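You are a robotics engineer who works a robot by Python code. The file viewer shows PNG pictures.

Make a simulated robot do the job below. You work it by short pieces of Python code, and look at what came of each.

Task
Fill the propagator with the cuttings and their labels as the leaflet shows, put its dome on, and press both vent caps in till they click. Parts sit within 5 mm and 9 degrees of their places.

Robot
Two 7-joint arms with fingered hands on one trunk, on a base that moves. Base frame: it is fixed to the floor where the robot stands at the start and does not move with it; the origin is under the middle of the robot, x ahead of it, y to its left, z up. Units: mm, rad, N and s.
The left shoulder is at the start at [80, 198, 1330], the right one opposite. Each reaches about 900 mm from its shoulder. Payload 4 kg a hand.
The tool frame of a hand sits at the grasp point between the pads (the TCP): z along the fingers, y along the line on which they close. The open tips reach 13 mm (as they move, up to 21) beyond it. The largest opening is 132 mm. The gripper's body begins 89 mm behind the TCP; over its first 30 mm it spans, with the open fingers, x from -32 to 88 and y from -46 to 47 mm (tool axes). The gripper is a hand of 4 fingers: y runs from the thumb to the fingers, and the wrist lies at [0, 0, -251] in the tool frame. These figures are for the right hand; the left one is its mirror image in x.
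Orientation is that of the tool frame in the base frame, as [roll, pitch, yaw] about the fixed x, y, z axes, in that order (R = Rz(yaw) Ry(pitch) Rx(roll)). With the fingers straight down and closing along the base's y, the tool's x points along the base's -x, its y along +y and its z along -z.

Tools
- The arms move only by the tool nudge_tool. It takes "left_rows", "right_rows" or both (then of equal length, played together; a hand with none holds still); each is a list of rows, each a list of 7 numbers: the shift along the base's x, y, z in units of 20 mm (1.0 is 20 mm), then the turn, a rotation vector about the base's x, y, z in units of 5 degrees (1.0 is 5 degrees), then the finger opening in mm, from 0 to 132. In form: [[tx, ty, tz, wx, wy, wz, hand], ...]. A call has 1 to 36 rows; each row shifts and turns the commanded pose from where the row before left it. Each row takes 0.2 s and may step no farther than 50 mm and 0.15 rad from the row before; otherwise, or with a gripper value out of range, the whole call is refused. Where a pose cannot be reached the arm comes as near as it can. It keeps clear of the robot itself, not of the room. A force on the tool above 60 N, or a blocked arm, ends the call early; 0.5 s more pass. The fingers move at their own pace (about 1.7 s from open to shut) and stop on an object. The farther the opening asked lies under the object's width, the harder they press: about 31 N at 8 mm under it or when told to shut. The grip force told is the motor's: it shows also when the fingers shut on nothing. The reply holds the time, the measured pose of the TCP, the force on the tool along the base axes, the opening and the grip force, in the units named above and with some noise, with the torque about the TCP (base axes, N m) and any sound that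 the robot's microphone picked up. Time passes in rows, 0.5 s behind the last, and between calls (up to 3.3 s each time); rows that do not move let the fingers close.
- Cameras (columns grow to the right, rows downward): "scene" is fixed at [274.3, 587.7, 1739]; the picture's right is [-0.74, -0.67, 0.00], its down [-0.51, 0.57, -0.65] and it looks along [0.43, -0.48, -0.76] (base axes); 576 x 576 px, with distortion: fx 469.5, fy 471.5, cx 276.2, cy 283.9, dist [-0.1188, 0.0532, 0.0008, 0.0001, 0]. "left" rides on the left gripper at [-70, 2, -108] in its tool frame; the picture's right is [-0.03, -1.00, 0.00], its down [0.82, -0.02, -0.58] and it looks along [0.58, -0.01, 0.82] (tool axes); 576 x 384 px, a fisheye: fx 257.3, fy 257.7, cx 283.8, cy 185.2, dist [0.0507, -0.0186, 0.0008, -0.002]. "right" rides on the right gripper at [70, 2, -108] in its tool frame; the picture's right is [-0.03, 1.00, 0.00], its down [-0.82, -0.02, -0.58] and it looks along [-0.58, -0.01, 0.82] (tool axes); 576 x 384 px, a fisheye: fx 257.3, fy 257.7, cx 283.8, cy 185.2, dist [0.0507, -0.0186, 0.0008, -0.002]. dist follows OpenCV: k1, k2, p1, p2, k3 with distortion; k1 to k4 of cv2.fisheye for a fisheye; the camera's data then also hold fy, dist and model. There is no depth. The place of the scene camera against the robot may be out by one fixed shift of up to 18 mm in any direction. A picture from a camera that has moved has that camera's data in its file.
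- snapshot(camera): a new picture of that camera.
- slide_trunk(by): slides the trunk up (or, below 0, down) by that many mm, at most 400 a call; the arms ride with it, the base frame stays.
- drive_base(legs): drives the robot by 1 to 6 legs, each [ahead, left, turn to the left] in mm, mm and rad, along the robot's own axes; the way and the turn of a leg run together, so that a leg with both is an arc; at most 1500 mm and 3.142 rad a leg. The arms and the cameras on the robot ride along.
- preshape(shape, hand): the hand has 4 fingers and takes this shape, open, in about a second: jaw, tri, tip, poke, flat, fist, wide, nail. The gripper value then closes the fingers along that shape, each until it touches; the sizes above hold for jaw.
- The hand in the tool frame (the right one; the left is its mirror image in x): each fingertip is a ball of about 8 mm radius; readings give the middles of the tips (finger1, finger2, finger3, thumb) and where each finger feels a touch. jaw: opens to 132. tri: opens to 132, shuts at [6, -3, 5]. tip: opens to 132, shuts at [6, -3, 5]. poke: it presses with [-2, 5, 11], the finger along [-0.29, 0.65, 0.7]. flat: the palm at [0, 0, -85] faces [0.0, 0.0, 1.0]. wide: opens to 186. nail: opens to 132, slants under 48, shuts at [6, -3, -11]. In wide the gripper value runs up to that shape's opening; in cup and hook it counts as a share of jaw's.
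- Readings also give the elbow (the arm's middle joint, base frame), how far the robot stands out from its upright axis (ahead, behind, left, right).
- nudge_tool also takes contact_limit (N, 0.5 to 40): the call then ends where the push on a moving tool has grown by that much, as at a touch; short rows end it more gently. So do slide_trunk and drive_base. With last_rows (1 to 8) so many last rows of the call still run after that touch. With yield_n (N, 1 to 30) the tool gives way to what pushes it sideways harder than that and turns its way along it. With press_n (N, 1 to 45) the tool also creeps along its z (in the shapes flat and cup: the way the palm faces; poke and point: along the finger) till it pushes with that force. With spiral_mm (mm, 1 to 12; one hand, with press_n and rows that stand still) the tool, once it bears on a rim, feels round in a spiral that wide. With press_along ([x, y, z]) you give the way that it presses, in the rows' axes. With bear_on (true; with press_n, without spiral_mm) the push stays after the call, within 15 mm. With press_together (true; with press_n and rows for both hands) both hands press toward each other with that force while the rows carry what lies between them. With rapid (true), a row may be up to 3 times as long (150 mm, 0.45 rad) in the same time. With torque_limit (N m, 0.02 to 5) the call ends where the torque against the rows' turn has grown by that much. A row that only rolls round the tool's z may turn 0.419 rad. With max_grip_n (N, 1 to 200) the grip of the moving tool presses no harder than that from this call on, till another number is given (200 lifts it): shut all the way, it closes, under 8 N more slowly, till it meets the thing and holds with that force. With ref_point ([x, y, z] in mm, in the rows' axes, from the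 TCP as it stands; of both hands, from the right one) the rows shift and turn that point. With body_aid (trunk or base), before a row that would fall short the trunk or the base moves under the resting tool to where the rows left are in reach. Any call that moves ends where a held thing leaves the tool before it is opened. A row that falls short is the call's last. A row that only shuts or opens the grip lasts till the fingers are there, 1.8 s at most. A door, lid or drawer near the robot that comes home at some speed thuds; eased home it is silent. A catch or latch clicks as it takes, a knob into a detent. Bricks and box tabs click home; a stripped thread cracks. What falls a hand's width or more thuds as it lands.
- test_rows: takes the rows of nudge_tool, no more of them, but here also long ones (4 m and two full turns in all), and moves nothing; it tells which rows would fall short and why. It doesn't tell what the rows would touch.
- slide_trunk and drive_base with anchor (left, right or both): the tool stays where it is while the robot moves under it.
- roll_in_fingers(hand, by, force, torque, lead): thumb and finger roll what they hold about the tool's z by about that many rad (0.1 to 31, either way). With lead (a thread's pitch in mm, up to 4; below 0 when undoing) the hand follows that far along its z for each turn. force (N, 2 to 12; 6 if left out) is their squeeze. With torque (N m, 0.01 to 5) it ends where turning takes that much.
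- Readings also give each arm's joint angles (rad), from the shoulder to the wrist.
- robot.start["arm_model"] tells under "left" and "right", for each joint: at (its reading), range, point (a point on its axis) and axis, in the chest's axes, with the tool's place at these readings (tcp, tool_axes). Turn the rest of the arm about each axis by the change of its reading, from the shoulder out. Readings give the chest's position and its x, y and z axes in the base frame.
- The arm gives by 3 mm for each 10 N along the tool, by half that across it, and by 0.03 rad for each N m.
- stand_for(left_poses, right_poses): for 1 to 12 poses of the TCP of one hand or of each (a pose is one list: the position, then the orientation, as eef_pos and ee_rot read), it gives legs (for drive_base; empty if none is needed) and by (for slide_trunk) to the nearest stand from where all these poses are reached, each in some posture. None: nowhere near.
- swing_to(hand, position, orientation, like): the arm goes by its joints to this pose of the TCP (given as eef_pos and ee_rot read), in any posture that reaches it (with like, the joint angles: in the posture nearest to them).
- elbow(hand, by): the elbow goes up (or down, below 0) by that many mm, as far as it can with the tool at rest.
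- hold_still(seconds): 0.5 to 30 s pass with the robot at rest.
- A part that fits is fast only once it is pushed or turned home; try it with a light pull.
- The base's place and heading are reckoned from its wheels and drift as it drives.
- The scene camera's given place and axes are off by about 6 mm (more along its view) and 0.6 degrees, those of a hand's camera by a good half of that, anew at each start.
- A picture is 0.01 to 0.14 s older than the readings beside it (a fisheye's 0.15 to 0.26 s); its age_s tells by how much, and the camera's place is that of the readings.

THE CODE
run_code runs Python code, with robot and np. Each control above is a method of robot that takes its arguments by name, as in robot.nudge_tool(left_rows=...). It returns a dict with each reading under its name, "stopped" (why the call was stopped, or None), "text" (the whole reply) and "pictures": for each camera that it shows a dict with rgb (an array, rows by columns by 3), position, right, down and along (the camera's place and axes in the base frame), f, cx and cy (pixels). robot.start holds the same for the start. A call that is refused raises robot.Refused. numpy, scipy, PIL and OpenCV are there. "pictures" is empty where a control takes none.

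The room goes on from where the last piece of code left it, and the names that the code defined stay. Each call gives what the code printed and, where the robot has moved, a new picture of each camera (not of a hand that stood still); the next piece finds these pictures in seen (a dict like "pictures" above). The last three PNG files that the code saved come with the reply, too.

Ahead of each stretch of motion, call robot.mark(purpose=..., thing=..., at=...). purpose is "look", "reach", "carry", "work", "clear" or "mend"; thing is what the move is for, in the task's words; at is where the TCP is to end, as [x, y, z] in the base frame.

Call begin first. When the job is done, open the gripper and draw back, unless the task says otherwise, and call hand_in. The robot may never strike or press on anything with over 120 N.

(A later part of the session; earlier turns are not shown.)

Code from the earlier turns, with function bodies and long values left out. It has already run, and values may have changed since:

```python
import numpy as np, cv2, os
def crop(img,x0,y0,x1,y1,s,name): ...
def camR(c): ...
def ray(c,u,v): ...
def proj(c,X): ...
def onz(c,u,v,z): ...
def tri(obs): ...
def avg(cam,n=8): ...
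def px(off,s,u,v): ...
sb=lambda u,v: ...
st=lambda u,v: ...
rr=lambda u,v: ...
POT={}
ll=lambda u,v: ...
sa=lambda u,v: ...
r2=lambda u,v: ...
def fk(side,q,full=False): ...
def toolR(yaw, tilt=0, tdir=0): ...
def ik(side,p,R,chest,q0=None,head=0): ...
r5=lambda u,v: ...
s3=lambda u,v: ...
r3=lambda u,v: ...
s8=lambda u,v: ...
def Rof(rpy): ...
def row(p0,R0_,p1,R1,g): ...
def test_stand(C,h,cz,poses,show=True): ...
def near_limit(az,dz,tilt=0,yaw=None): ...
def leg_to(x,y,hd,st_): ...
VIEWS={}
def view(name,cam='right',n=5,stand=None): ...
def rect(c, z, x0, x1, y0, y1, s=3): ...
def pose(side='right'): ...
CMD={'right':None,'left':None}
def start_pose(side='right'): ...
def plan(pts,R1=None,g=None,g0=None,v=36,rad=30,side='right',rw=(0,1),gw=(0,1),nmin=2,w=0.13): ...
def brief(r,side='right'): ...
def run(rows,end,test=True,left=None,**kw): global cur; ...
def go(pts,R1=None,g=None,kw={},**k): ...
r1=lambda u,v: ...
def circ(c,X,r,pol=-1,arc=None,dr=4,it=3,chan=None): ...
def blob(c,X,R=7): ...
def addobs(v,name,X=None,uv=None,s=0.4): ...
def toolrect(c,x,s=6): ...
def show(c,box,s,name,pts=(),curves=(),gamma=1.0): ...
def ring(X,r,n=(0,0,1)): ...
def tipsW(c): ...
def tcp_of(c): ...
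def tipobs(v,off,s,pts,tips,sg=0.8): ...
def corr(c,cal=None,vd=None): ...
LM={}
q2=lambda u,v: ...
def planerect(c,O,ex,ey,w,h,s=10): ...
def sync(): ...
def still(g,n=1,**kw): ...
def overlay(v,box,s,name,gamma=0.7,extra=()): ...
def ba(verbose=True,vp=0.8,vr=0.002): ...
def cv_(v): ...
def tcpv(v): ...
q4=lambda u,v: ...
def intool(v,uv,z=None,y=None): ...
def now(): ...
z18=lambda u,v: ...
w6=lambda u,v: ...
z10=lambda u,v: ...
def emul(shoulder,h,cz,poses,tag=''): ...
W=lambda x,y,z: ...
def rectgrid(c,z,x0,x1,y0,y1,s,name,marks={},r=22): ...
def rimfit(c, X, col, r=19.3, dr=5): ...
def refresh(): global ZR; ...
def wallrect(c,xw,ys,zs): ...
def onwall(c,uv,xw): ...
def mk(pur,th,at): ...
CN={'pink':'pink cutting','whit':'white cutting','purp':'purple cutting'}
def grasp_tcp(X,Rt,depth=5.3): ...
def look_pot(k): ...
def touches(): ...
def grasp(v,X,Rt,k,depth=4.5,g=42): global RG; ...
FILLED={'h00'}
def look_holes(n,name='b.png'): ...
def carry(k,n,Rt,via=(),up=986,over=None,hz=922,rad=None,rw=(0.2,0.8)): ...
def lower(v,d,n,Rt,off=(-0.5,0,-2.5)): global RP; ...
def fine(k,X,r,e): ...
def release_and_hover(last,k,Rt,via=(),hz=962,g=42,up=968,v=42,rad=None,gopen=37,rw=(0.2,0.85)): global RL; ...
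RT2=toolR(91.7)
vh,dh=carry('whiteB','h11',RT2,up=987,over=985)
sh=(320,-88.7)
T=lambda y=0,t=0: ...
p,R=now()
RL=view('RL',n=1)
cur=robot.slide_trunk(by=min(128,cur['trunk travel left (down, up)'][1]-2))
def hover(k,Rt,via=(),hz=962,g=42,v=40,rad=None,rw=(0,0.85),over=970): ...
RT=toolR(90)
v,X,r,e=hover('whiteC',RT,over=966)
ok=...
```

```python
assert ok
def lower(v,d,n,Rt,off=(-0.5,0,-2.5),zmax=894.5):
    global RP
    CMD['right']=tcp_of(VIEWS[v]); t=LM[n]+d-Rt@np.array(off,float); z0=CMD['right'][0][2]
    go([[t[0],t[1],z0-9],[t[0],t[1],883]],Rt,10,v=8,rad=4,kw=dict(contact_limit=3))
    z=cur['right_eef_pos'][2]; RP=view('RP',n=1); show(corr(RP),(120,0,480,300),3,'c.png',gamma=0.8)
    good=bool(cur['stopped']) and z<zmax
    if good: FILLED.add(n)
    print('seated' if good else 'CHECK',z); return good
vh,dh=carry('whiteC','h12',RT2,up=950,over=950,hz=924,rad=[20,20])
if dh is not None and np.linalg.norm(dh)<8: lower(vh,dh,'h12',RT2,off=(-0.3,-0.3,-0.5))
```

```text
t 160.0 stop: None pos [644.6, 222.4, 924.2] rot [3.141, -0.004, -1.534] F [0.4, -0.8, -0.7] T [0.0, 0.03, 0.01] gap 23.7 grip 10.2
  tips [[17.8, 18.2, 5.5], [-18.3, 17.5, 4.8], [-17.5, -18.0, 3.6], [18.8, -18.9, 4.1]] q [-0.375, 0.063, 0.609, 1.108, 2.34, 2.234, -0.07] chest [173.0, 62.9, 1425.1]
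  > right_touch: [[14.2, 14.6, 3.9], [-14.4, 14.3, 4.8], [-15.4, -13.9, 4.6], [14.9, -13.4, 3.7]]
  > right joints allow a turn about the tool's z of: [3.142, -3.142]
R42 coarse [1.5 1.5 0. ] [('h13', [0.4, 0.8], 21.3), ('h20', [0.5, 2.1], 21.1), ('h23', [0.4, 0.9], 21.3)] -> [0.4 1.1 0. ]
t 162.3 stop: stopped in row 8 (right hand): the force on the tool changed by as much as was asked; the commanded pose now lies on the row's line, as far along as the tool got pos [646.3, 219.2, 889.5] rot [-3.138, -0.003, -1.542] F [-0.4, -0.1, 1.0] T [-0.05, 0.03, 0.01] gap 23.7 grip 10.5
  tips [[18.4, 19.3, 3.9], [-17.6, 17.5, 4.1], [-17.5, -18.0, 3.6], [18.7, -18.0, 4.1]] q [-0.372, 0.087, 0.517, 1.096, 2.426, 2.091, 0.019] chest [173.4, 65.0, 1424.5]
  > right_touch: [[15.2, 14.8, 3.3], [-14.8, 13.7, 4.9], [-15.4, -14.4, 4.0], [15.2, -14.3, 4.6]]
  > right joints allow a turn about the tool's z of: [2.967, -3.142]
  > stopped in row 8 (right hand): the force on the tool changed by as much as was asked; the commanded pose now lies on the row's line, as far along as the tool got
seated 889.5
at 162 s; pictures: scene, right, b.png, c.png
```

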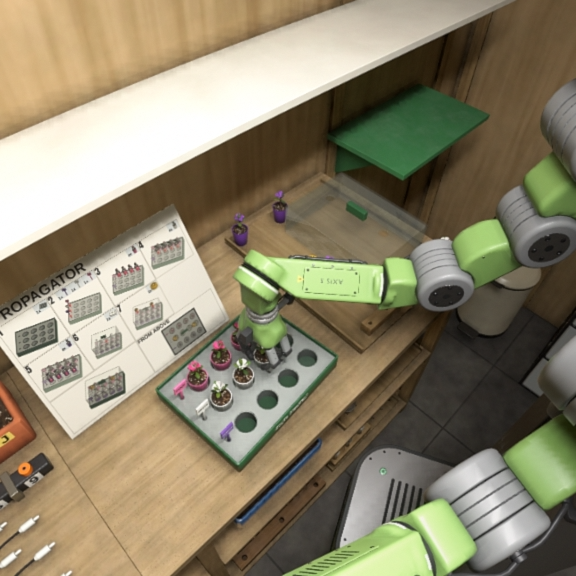

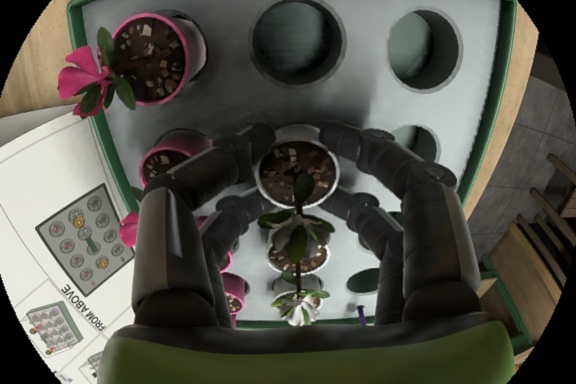

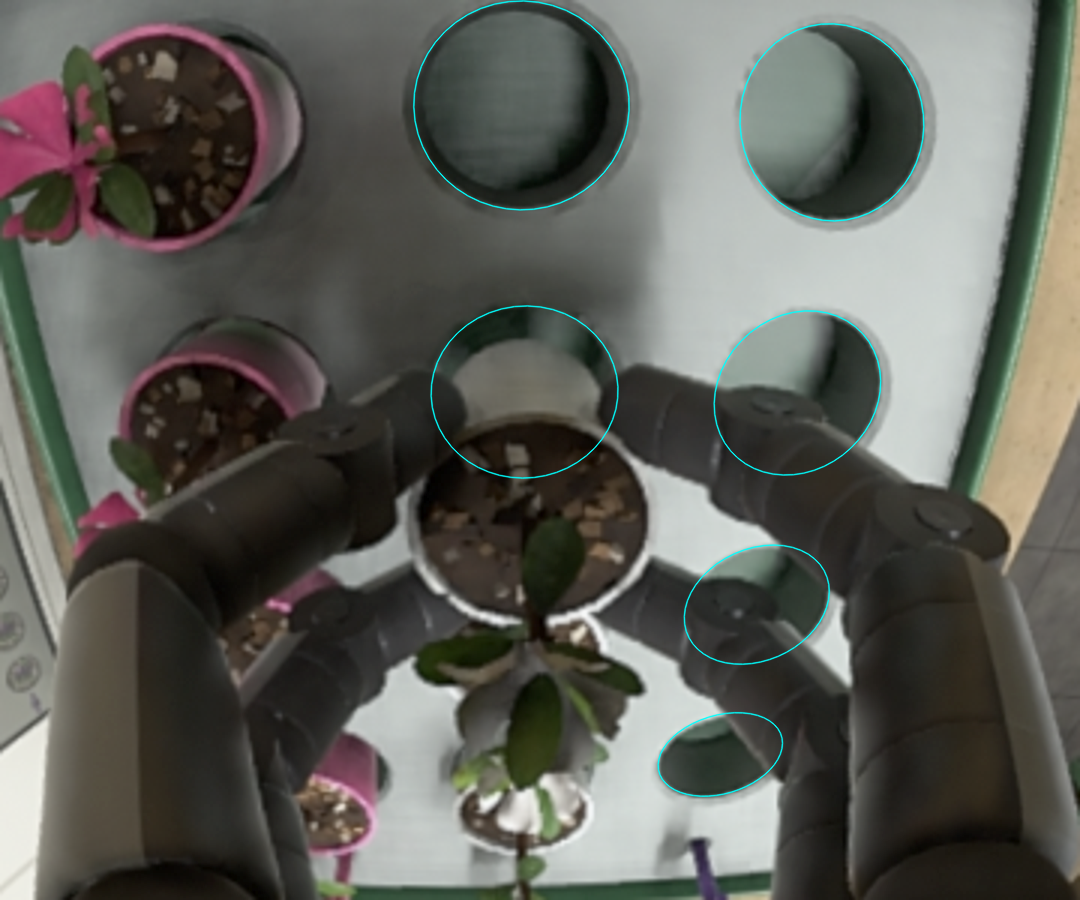

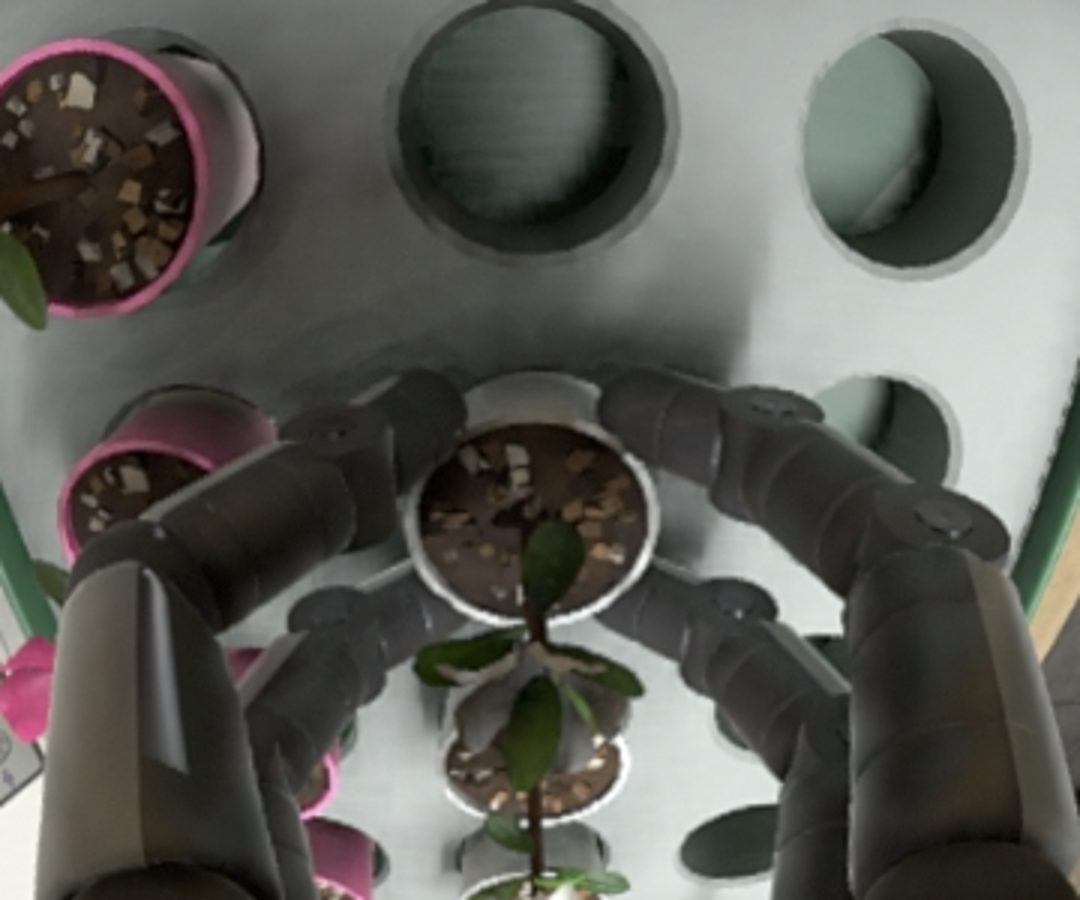

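```python
RT=toolR(-10); ok=False
v,X,r,e=release_and_hover('white cutting','whiteD',RT,via=[[632,-170,970]],rad=[12,90,10])
if fine('whiteD',X,r,e): ok=grasp(v,X,RT,'whiteD',depth=5)
```

```text
t 163.5 stop: None pos [646.3, 219.8, 890.1] rot [-3.136, -0.001, -1.542] F [0.2, 0.1, 0.5] T [0.01, 0.01, -0.02] gap 38.5 grip 0.1
  tips [[19.2, 26.2, 5.1], [-17.5, 25.6, 5.1], [-18.3, -25.9, 5.1], [18.7, -26.4, 5.2]] q [-0.372, 0.087, 0.515, 1.096, 2.428, 2.089, 0.023] chest [173.0, 64.7, 1424.5]
  > right_mean force: [0.31, 0.08, 0.17]
  > right joints allow a turn about the tool's z of: [2.967, -3.142]
t 168.5 stop: None pos [517.3, -296.7, 965.1] rot [3.14, 0.001, 2.969] F [0.3, 0.1, 0.2] T [0.01, 0.0, 0.02] gap 43.5 grip 0.1
  tips [[18.7, 29.4, 5.2], [-17.4, 28.7, 4.5], [-18.4, -29.1, 5.1], [18.5, -28.7, 4.6]] q [1.197, -0.59, 0.876, 1.674, 2.11, 2.564, -0.098] chest [171.1, 62.2, 1424.1]
  > right joints allow a turn about the tool's z of: [3.316, -3.142]
R43 whiteD seen [ 518.3 -299.8  894.4] off [ 0.1 -4.5 -0. ] r 19.5 e 0.11
t 171.0 stop: None pos [517.0, -300.8, 893.8] rot [-3.142, -0.001, 2.969] F [-0.3, 0.4, 0.6] T [0.02, 0.01, -0.01] gap 25.9 grip 10.4
  tips [[18.4, 17.8, 4.5], [-18.4, 19.5, 4.6], [-18.0, -17.1, 4.7], [18.5, -17.9, 2.8]] q [1.211, -0.469, 0.602, 1.66, 2.335, 2.248, 0.113] chest [171.2, 62.3, 1424.0]
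  > right_mean force: [-0.07, 0.36, 0.09]
  > right_touch: [[14.8, 14.0, 4.1], [-14.5, 13.9, 3.8], [-14.4, -13.5, 3.5], [14.1, -14.8, 2.7]]
  > right joints allow a turn about the tool's z of: [2.967, -3.316]
touches 4 rim in tool [-0.6 -0.2 -2.5] r 19.6 e 0.10
at 171 s; pictures: scene, right, c.png, b.png, a.png
```

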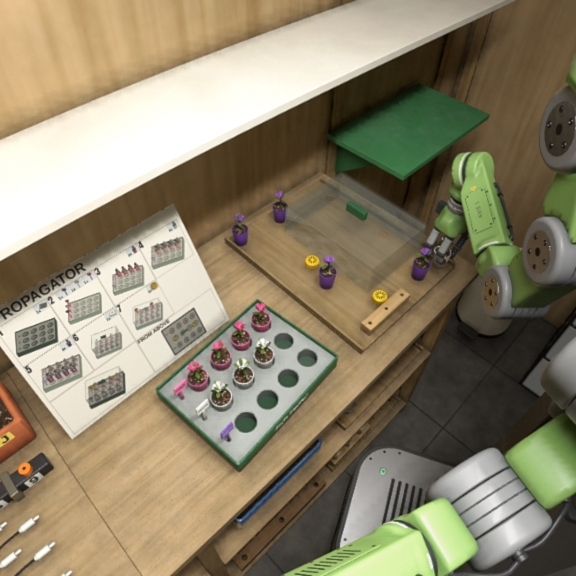

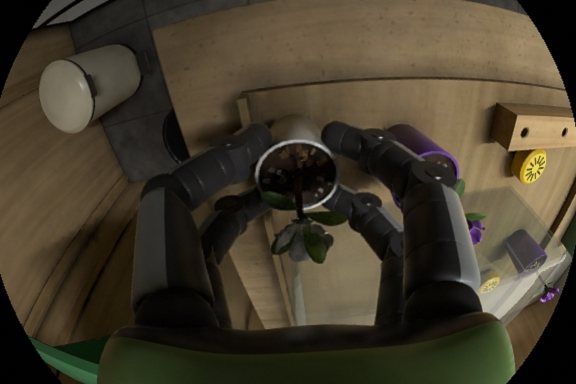

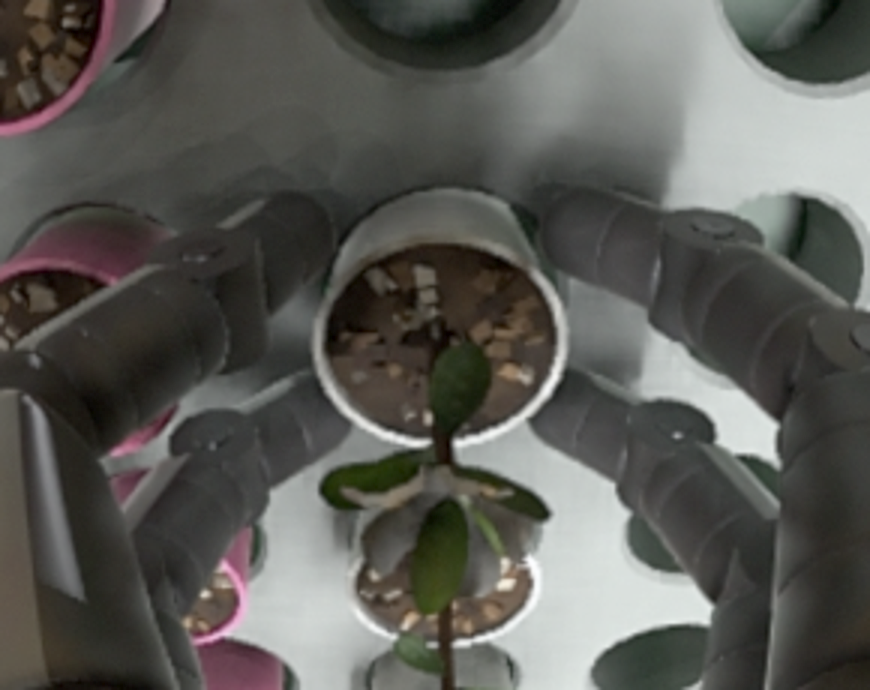

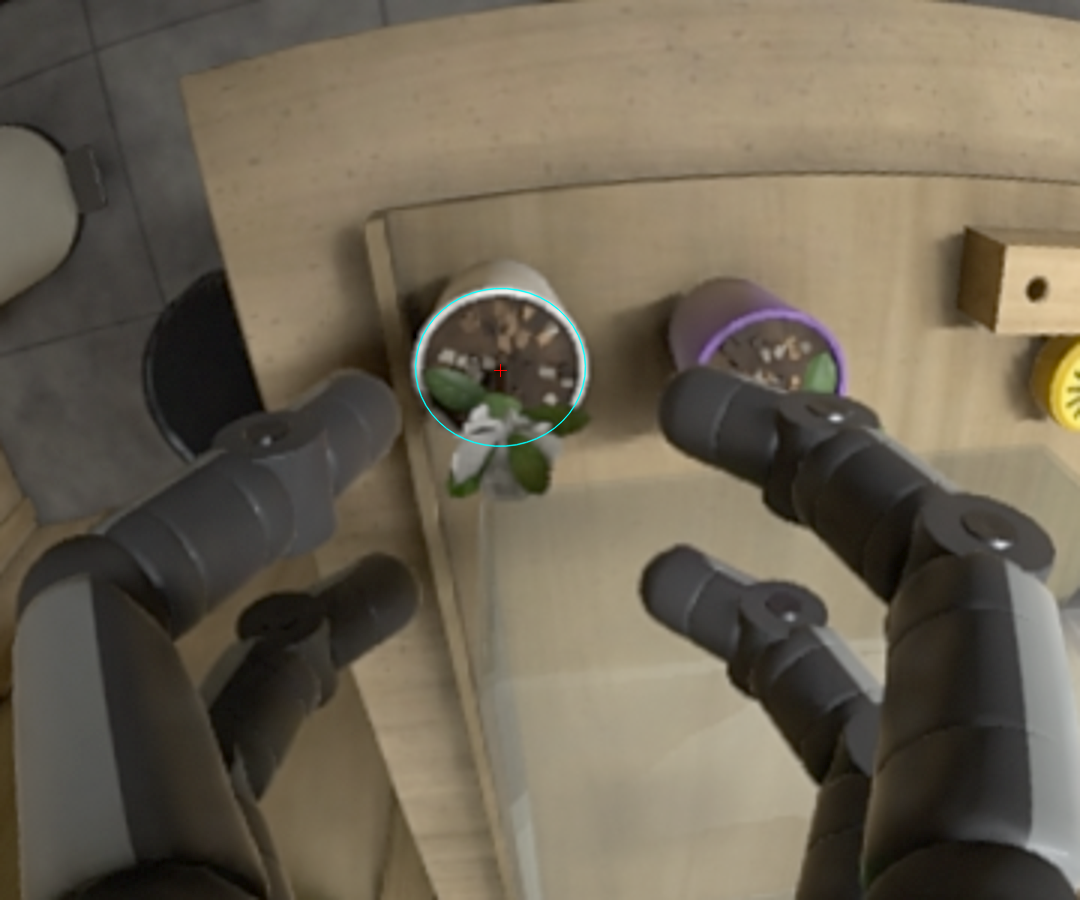

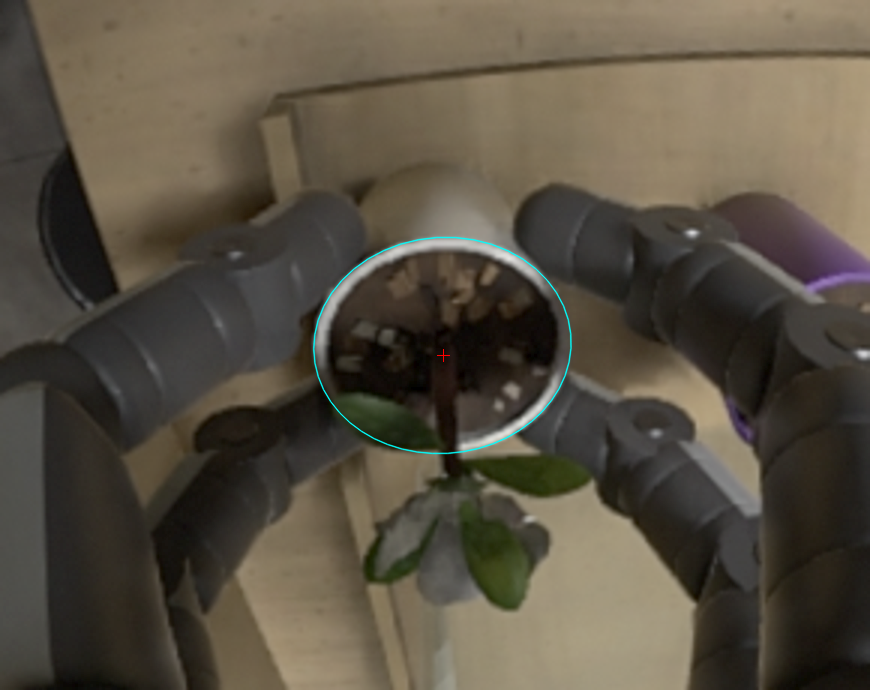

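```python
assert ok
RT2=toolR(1.7)
vh,dh=carry('whiteD','h13',RT2,via=[[637,-185,992]],up=990,over=975,rad=[14,90,35])
if dh is not None and np.linalg.norm(dh)<8: lower(vh,dh,'h13',RT2,off=(-0.5,-0.2,-2.5))
```

```text
t 175.1 stop: None pos [645.1, 156.9, 923.0] rot [-3.137, 0.001, -3.112] F [0.2, 0.4, -0.5] T [0.02, 0.01, 0.0] gap 25.4 grip 10.1
  tips [[18.4, 17.8, 4.5], [-18.6, 18.0, 4.0], [-18.0, -17.1, 4.7], [18.5, -17.9, 2.8]] q [-0.264, 0.127, 0.185, 1.592, 2.19, 2.45, 1.246] chest [172.8, 63.4, 1423.9]
  > right_touch: [[15.1, 14.0, 3.7], [-14.4, 14.5, 3.6], [-15.3, -13.8, 4.2], [14.4, -14.2, 4.2]]
  > right joints allow a turn about the tool's z of: [1.745, -4.538]
R44 coarse [ 0.  -1.5  0. ] [('h21', [-0.1, -1.0], 21.3), ('h22', [-0.2, -1.0], 21.2), ('h23', [-0.3, -0.8], 21.0)] -> [-0.2 -0.9  0. ]
t 177.5 stop: stopped in row 8 (right hand): the force on the tool changed by as much as was asked; the commanded pose now lies on the row's line, as far along as the tool got pos [647.3, 156.5, 887.5] rot [-3.137, -0.001, -3.114] F [-0.2, -0.9, 0.0] T [-0.03, 0.01, -0.01] gap 25.8 grip 10.0
  tips [[18.4, 17.8, 4.5], [-18.6, 18.0, 4.0], [-18.0, -17.1, 4.7], [18.5, -17.9, 2.8]] q [-0.257, 0.154, 0.106, 1.541, 2.321, 2.262, 1.372] chest [173.0, 63.4, 1423.6]
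  > right_touch: [[15.2, 13.7, 4.3], [-14.6, 15.2, 2.5], [-15.0, -13.6, 4.2], [14.3, -15.6, 4.2]]
  > right joints allow a turn about the tool's z of: [1.571, -4.363]
  > stopped in row 8 (right hand): the force on the tool changed by as much as was asked; the commanded pose now lies on the row's line, as far along as the tool got
seated 887.5
at 177 s; pictures: scene, right, b.png, c.png
```

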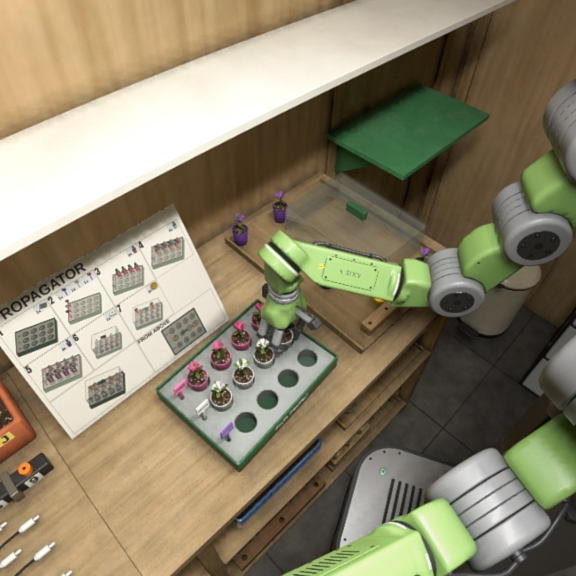

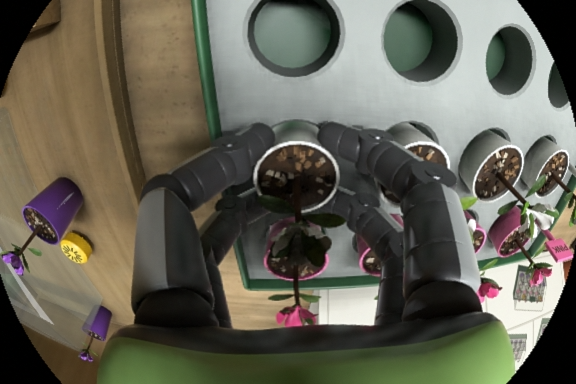

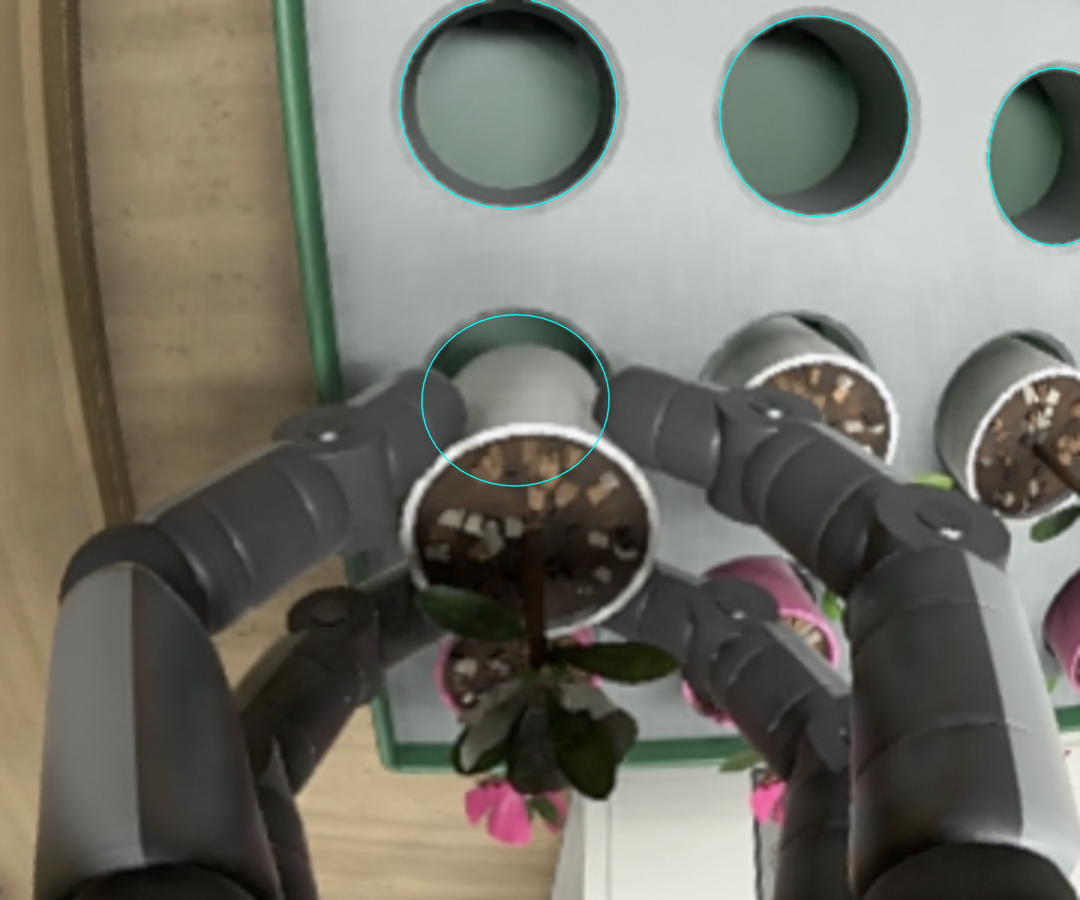

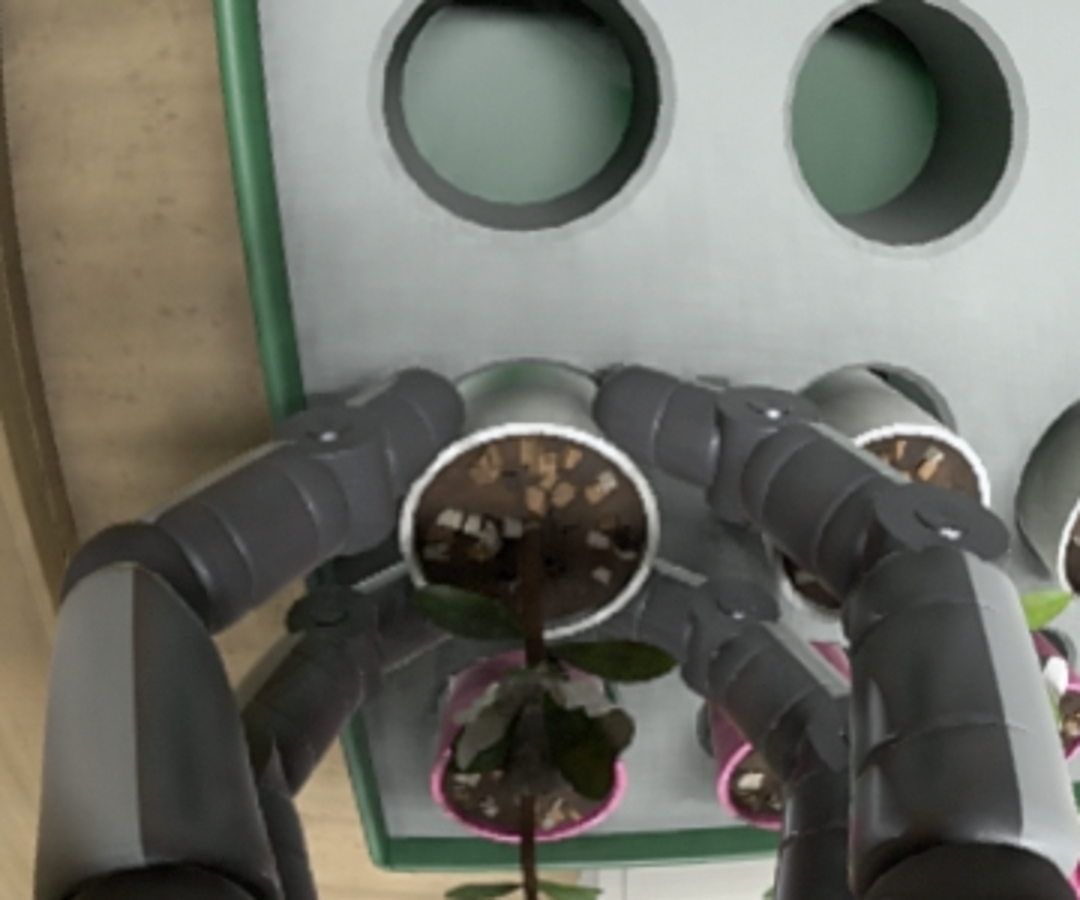

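```python
RT=toolR(-5); ok=False
POT['purpD']=POT['purpD']+[0,-3,0]
v,X,r,e=release_and_hover('white cutting','purpD',RT,via=[[625,-160,968]],rad=[12,70,10],up=966)
if fine('purpD',X,r,e): ok=grasp(v,X,RT,'purpD',depth=4.5)
```

```text
t 178.8 stop: None pos [646.1, 154.1, 887.9] rot [-3.137, 0.001, -3.114] F [-1.0, 0.1, 1.6] T [0.0, -0.04, -0.01] gap 37.1 grip 0.0
  tips [[18.0, 25.6, 4.0], [-18.0, 24.2, 4.9], [-18.1, -24.5, 3.5], [19.3, -23.8, 3.4]] q [-0.258, 0.15, 0.106, 1.545, 2.321, 2.26, 1.374] chest [172.6, 63.2, 1423.7]
  > right_mean force: [0.06, 0.05, 1.36]
  > right_touch: [[19.2, 24.6, 13.5], [-16.6, 21.8, 12.9], [-17.3, -24.4, 13.0], -]
  > right joints allow a turn about the tool's z of: [1.571, -4.363]
t 182.1 stop: None pos [533.0, -231.3, 962.3] rot [3.137, -0.002, 3.053] F [0.7, -0.2, -0.5] T [0.03, 0.0, 0.05] gap 41.0 grip 0.0
  tips [[17.4, 29.1, 5.2], [-17.9, 28.2, 6.0], [-17.4, -29.0, 5.2], [19.6, -28.5, 5.4]] q [0.979, -0.583, 0.703, 1.876, 2.03, 2.662, -0.044] chest [172.6, 62.5, 1424.3]
  > right joints allow a turn about the tool's z of: [3.142, -2.269]
R45 purpD seen [ 533.1 -231.2  894.4] off [-1.8 -1.2  0. ] r 18.9 e 0.09
t 184.8 stop: None pos [533.9, -231.9, 896.3] rot [-3.137, 0.0, 3.06] F [-1.1, 0.2, -0.3] T [-0.02, 0.03, 0.02] gap 22.8 grip 9.7
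  tips [[17.4, 18.1, 4.3], [-17.7, 19.1, 3.7], [-18.2, -19.0, 5.1], [18.5, -17.9, 4.9]] q [0.974, -0.466, 0.41, 1.887, 2.292, 2.313, 0.218] chest [172.5, 62.5, 1424.2]
  > right_mean force: [0.08, -0.17, 0.15]
  > right_touch: [[13.8, 13.7, 3.8], [-15.1, 15.6, 4.0], [-13.8, -15.8, 4.3], [16.1, -12.6, 3.5]]
  > right joints allow a turn about the tool's z of: [2.793, -3.316]
touches 4 rim in tool [ 0.7 -0.1 -2.5] r 18.8 e 0.21
at 185 s; pictures: scene, right, c.png, b.png, a.png
```

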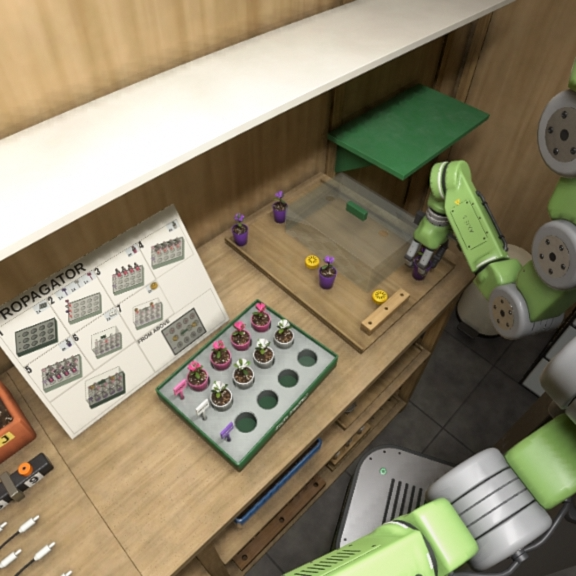

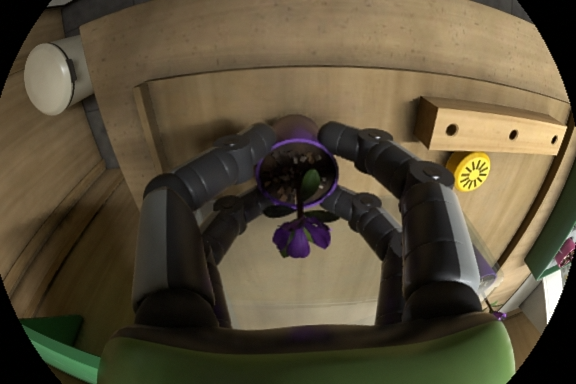

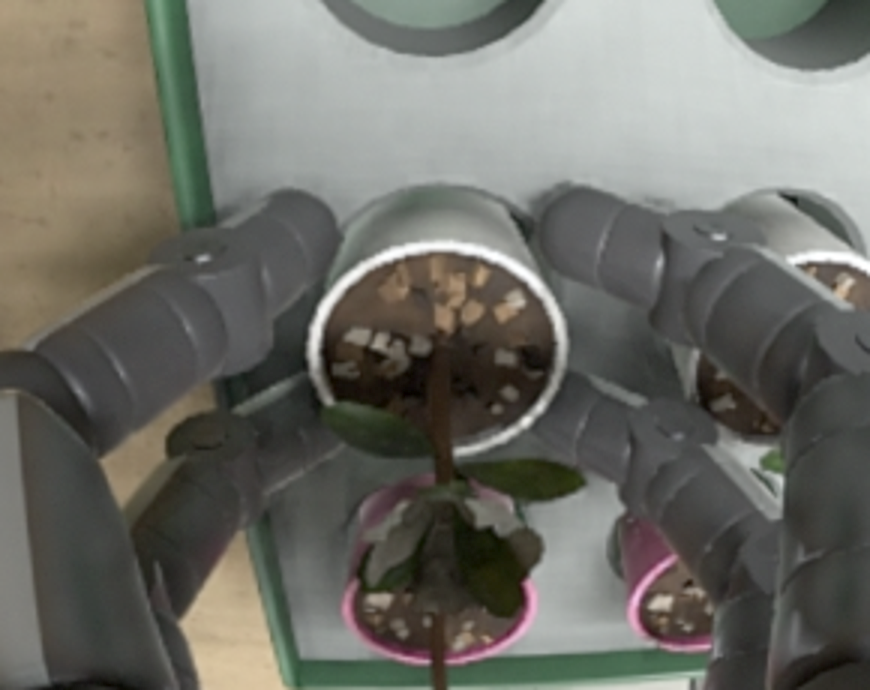

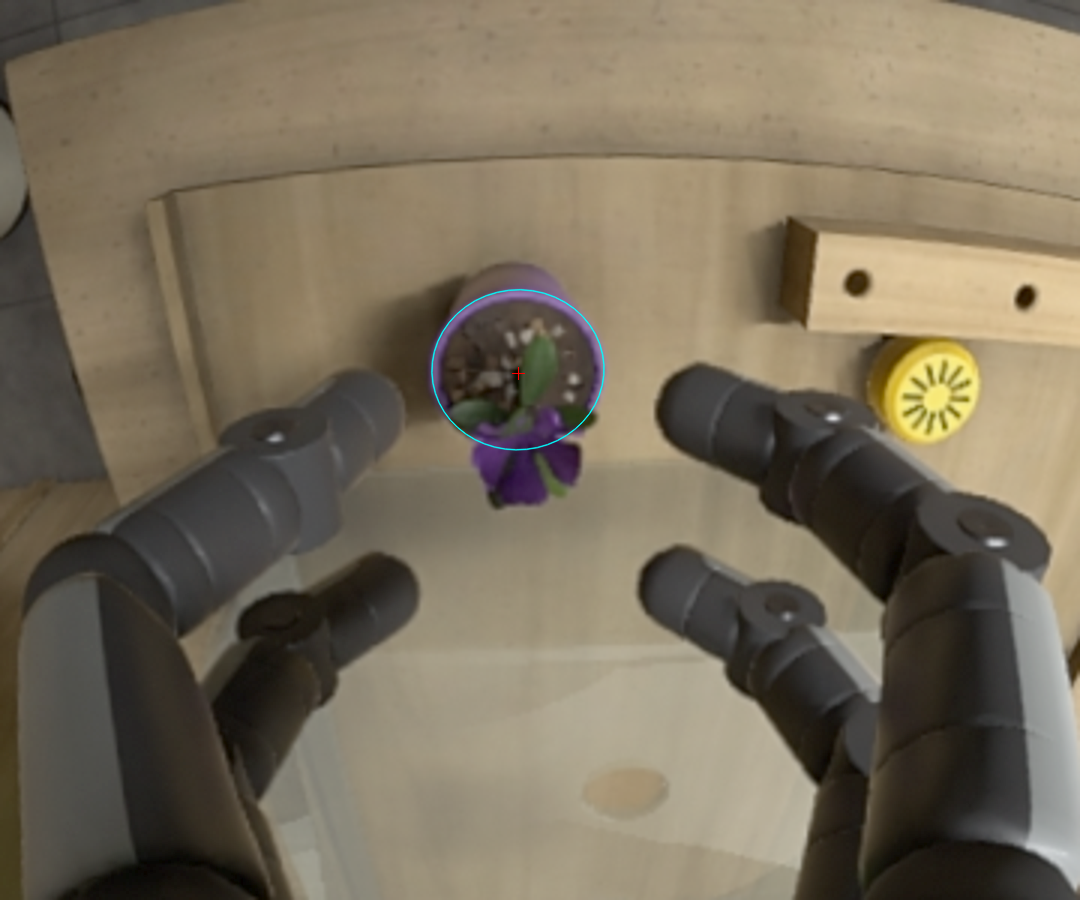

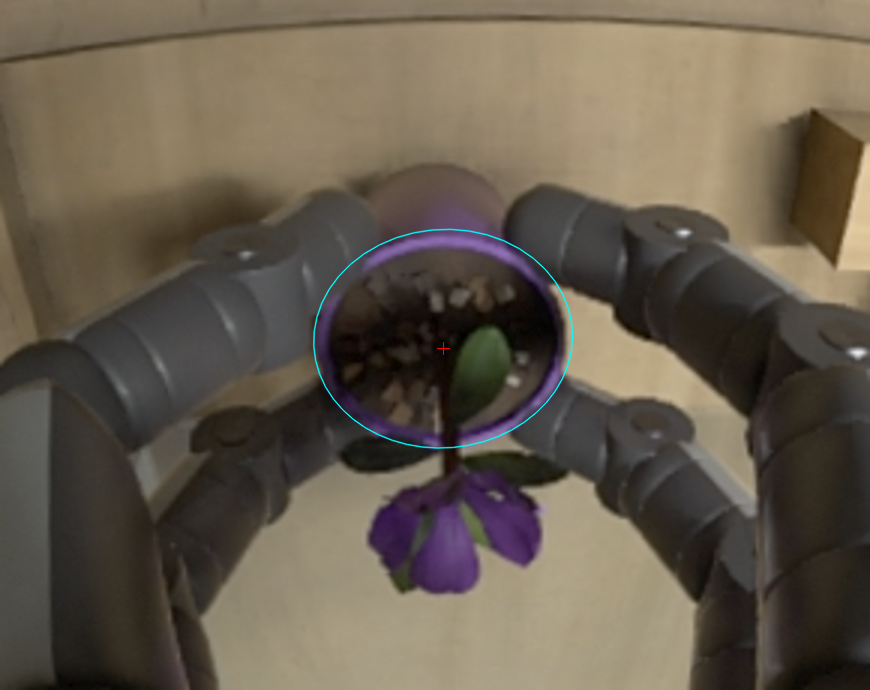

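```python
assert ok
vh,dh=carry('purpD','h23',RT2,via=[[628,-170,992]],up=991,over=975,rad=[14,60,35],hz=924)
if dh is not None and np.linalg.norm(dh)<5: lower(vh,dh,'h23',RT2,off=(-0.3,-0.1,-1))
```

```text
t 188.5 stop: None pos [580.7, 157.0, 925.9] rot [-3.14, 0.001, -3.112] F [0.1, 0.3, -0.8] T [-0.01, -0.01, -0.01] gap 23.1 grip 10.5
  tips [[17.6, 16.7, 4.6], [-18.6, 18.0, 4.2], [-18.2, -19.0, 5.1], [18.8, -16.8, 4.0]] q [-0.37, -0.028, 0.204, 1.77, 2.128, 2.538, 1.286] chest [171.3, 63.6, 1425.4]
  > right_touch: [[13.7, 14.6, 3.6], [-15.7, 14.9, 3.9], [-14.7, -15.9, 4.2], [16.1, -12.8, 4.2]]
  > right joints allow a turn about the tool's z of: [1.745, -4.712]
R46 coarse [ 0.  -1.5  0. ] [('h21', [0.1, -3.4], 21.1), ('h22', [-0.2, -2.8], 21.0)] -> [-0.1 -2.9  0. ]
t 190.9 stop: stopped in row 8 (right hand): the force on the tool changed by as much as was asked; the commanded pose now lies on the row's line, as far along as the tool got pos [579.7, 152.2, 890.7] rot [3.141, 0.001, -3.112] F [-0.1, 1.1, 0.8] T [0.02, 0.01, -0.03] gap 22.2 grip 9.8
  tips [[18.1, 17.9, 4.4], [-18.4, 19.0, 5.0], [-17.8, -19.0, 4.1], [18.7, -16.9, 5.0]] q [-0.358, -0.017, 0.12, 1.747, 2.271, 2.346, 1.417] chest [172.0, 64.5, 1424.8]
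  > right_touch: [[14.7, 14.0, 3.7], [-15.6, 14.8, 3.7], [-14.3, -15.3, 3.6], [15.3, -12.8, 4.3]]
  > right joints allow a turn about the tool's z of: [1.571, -4.538]
  > stopped in row 8 (right hand): the force on the tool changed by as much as was asked; the commanded pose now lies on the row's line, as far along as the tool got
seated 890.7
at 191 s; pictures: scene, right, b.png, c.png
```

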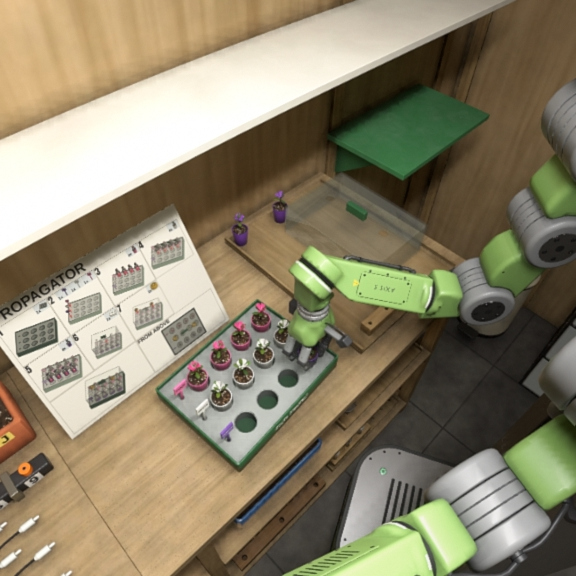

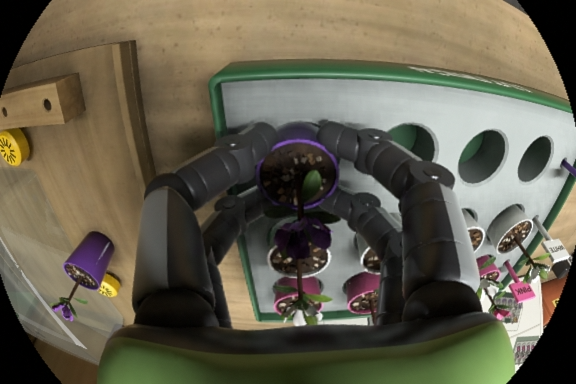

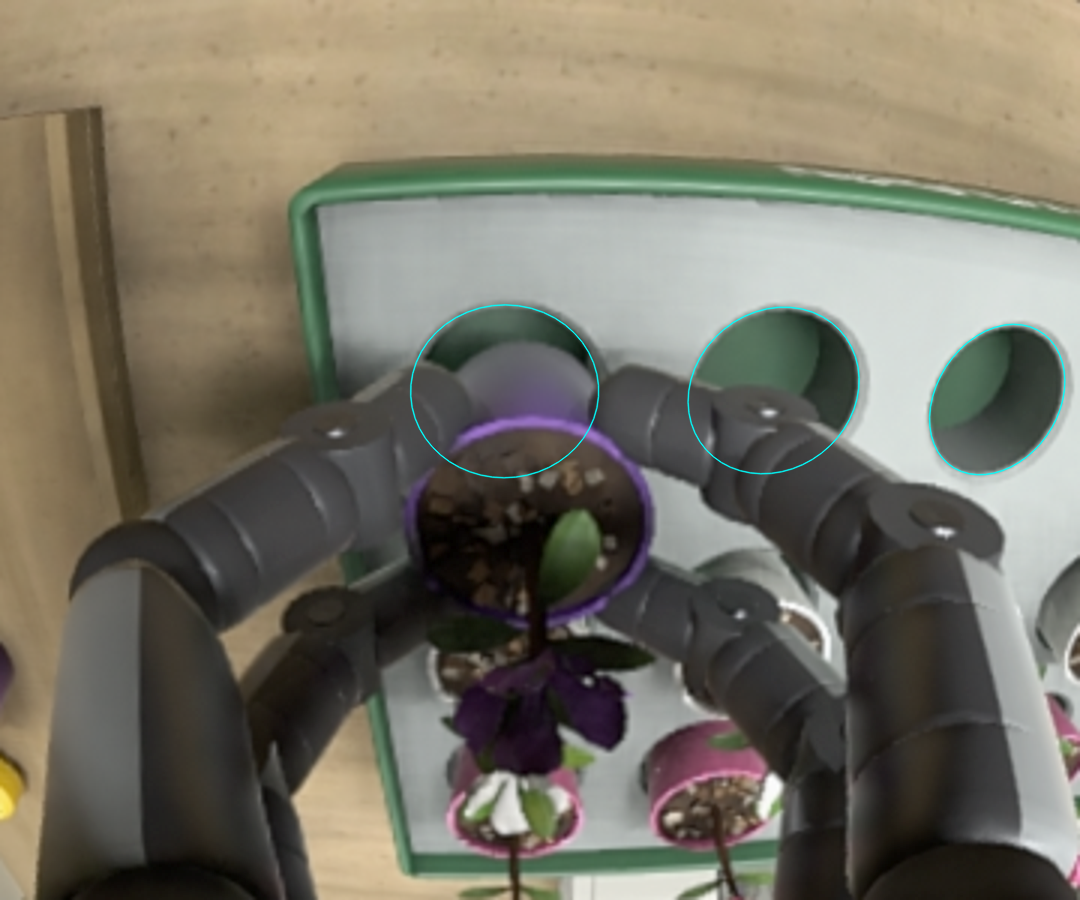

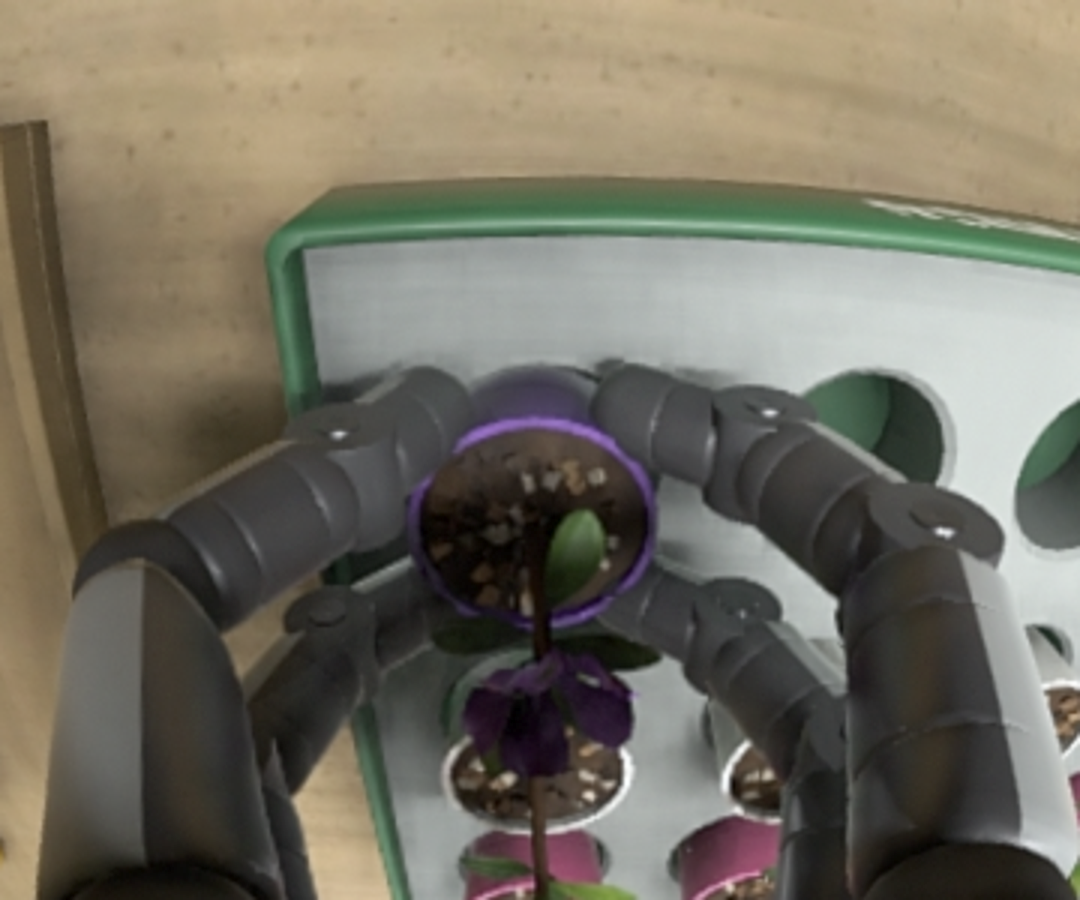

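```python
RT=toolR(85); ok=False
v,X,r,e=release_and_hover('purple cutting','purpC',RT,rw=(0.28,0.97),v=34)
if fine('purpC',X,r,e): ok=grasp(v,X,RT,'purpC',depth=5)
```

```text
t 192.1 stop: None pos [579.4, 151.7, 890.6] rot [3.141, 0.001, -3.112] F [-0.7, 0.6, -0.6] T [-0.02, 0.03, 0.0] gap 38.0 grip 0.1
  tips [[17.8, 27.4, 3.9], [-17.7, 27.7, 5.2], [-17.2, -26.8, 4.6], [17.9, -26.1, 4.9]] q [-0.358, -0.017, 0.12, 1.747, 2.271, 2.346, 1.419] chest [171.7, 64.2, 1424.8]
  > right_mean force: [0.28, 0.33, 0.35]
  > right joints allow a turn about the tool's z of: [1.571, -4.538]
t 196.2 stop: None pos [691.2, -49.7, 960.9] rot [-3.142, 0.001, -1.66] F [-0.6, 0.1, -0.1] T [0.05, -0.02, -0.03] gap 42.0 grip 0.1
  tips [[17.6, 28.3, 5.1], [-17.8, 29.4, 5.2], [-18.6, -28.4, 5.2], [18.1, -28.8, 4.9]] q [0.283, -0.271, 0.819, 1.389, 2.149, 2.513, -0.798] chest [173.8, 61.9, 1423.4]
  > right joints allow a turn about the tool's z of: [4.014, -2.443]
R47 purpC seen [694.  -52.1 894.4] off [ 4.1 -3.2  0.4] r 18.8 e 0.11
t 198.8 stop: None pos [691.1, -52.7, 895.0] rot [-3.137, -0.006, -1.662] F [1.5, -0.1, 0.0] T [0.0, -0.01, 0.0] gap 26.1 grip 6.9
  tips [[18.0, 17.5, 4.1], [-18.1, 20.3, 5.1], [-17.8, -21.0, 4.6], [19.0, -19.2, 4.2]] q [0.284, -0.197, 0.592, 1.389, 2.34, 2.227, -0.599] chest [173.8, 62.1, 1423.4]
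  > right_mean force: [-0.1, 0.22, 0.15]
  > right_touch: [[13.8, 14.3, 4.4], [-14.8, 14.7, 3.5], [-14.9, -16.1, 3.7], [14.7, -14.8, 3.9]]
  > right joints allow a turn about the tool's z of: [3.665, -2.443]
touches 4 rim in tool [-0.7 -0.6 -2.5] r 19.0 e 0.11
at 199 s; pictures: scene, right, c.png, b.png, a.png
```

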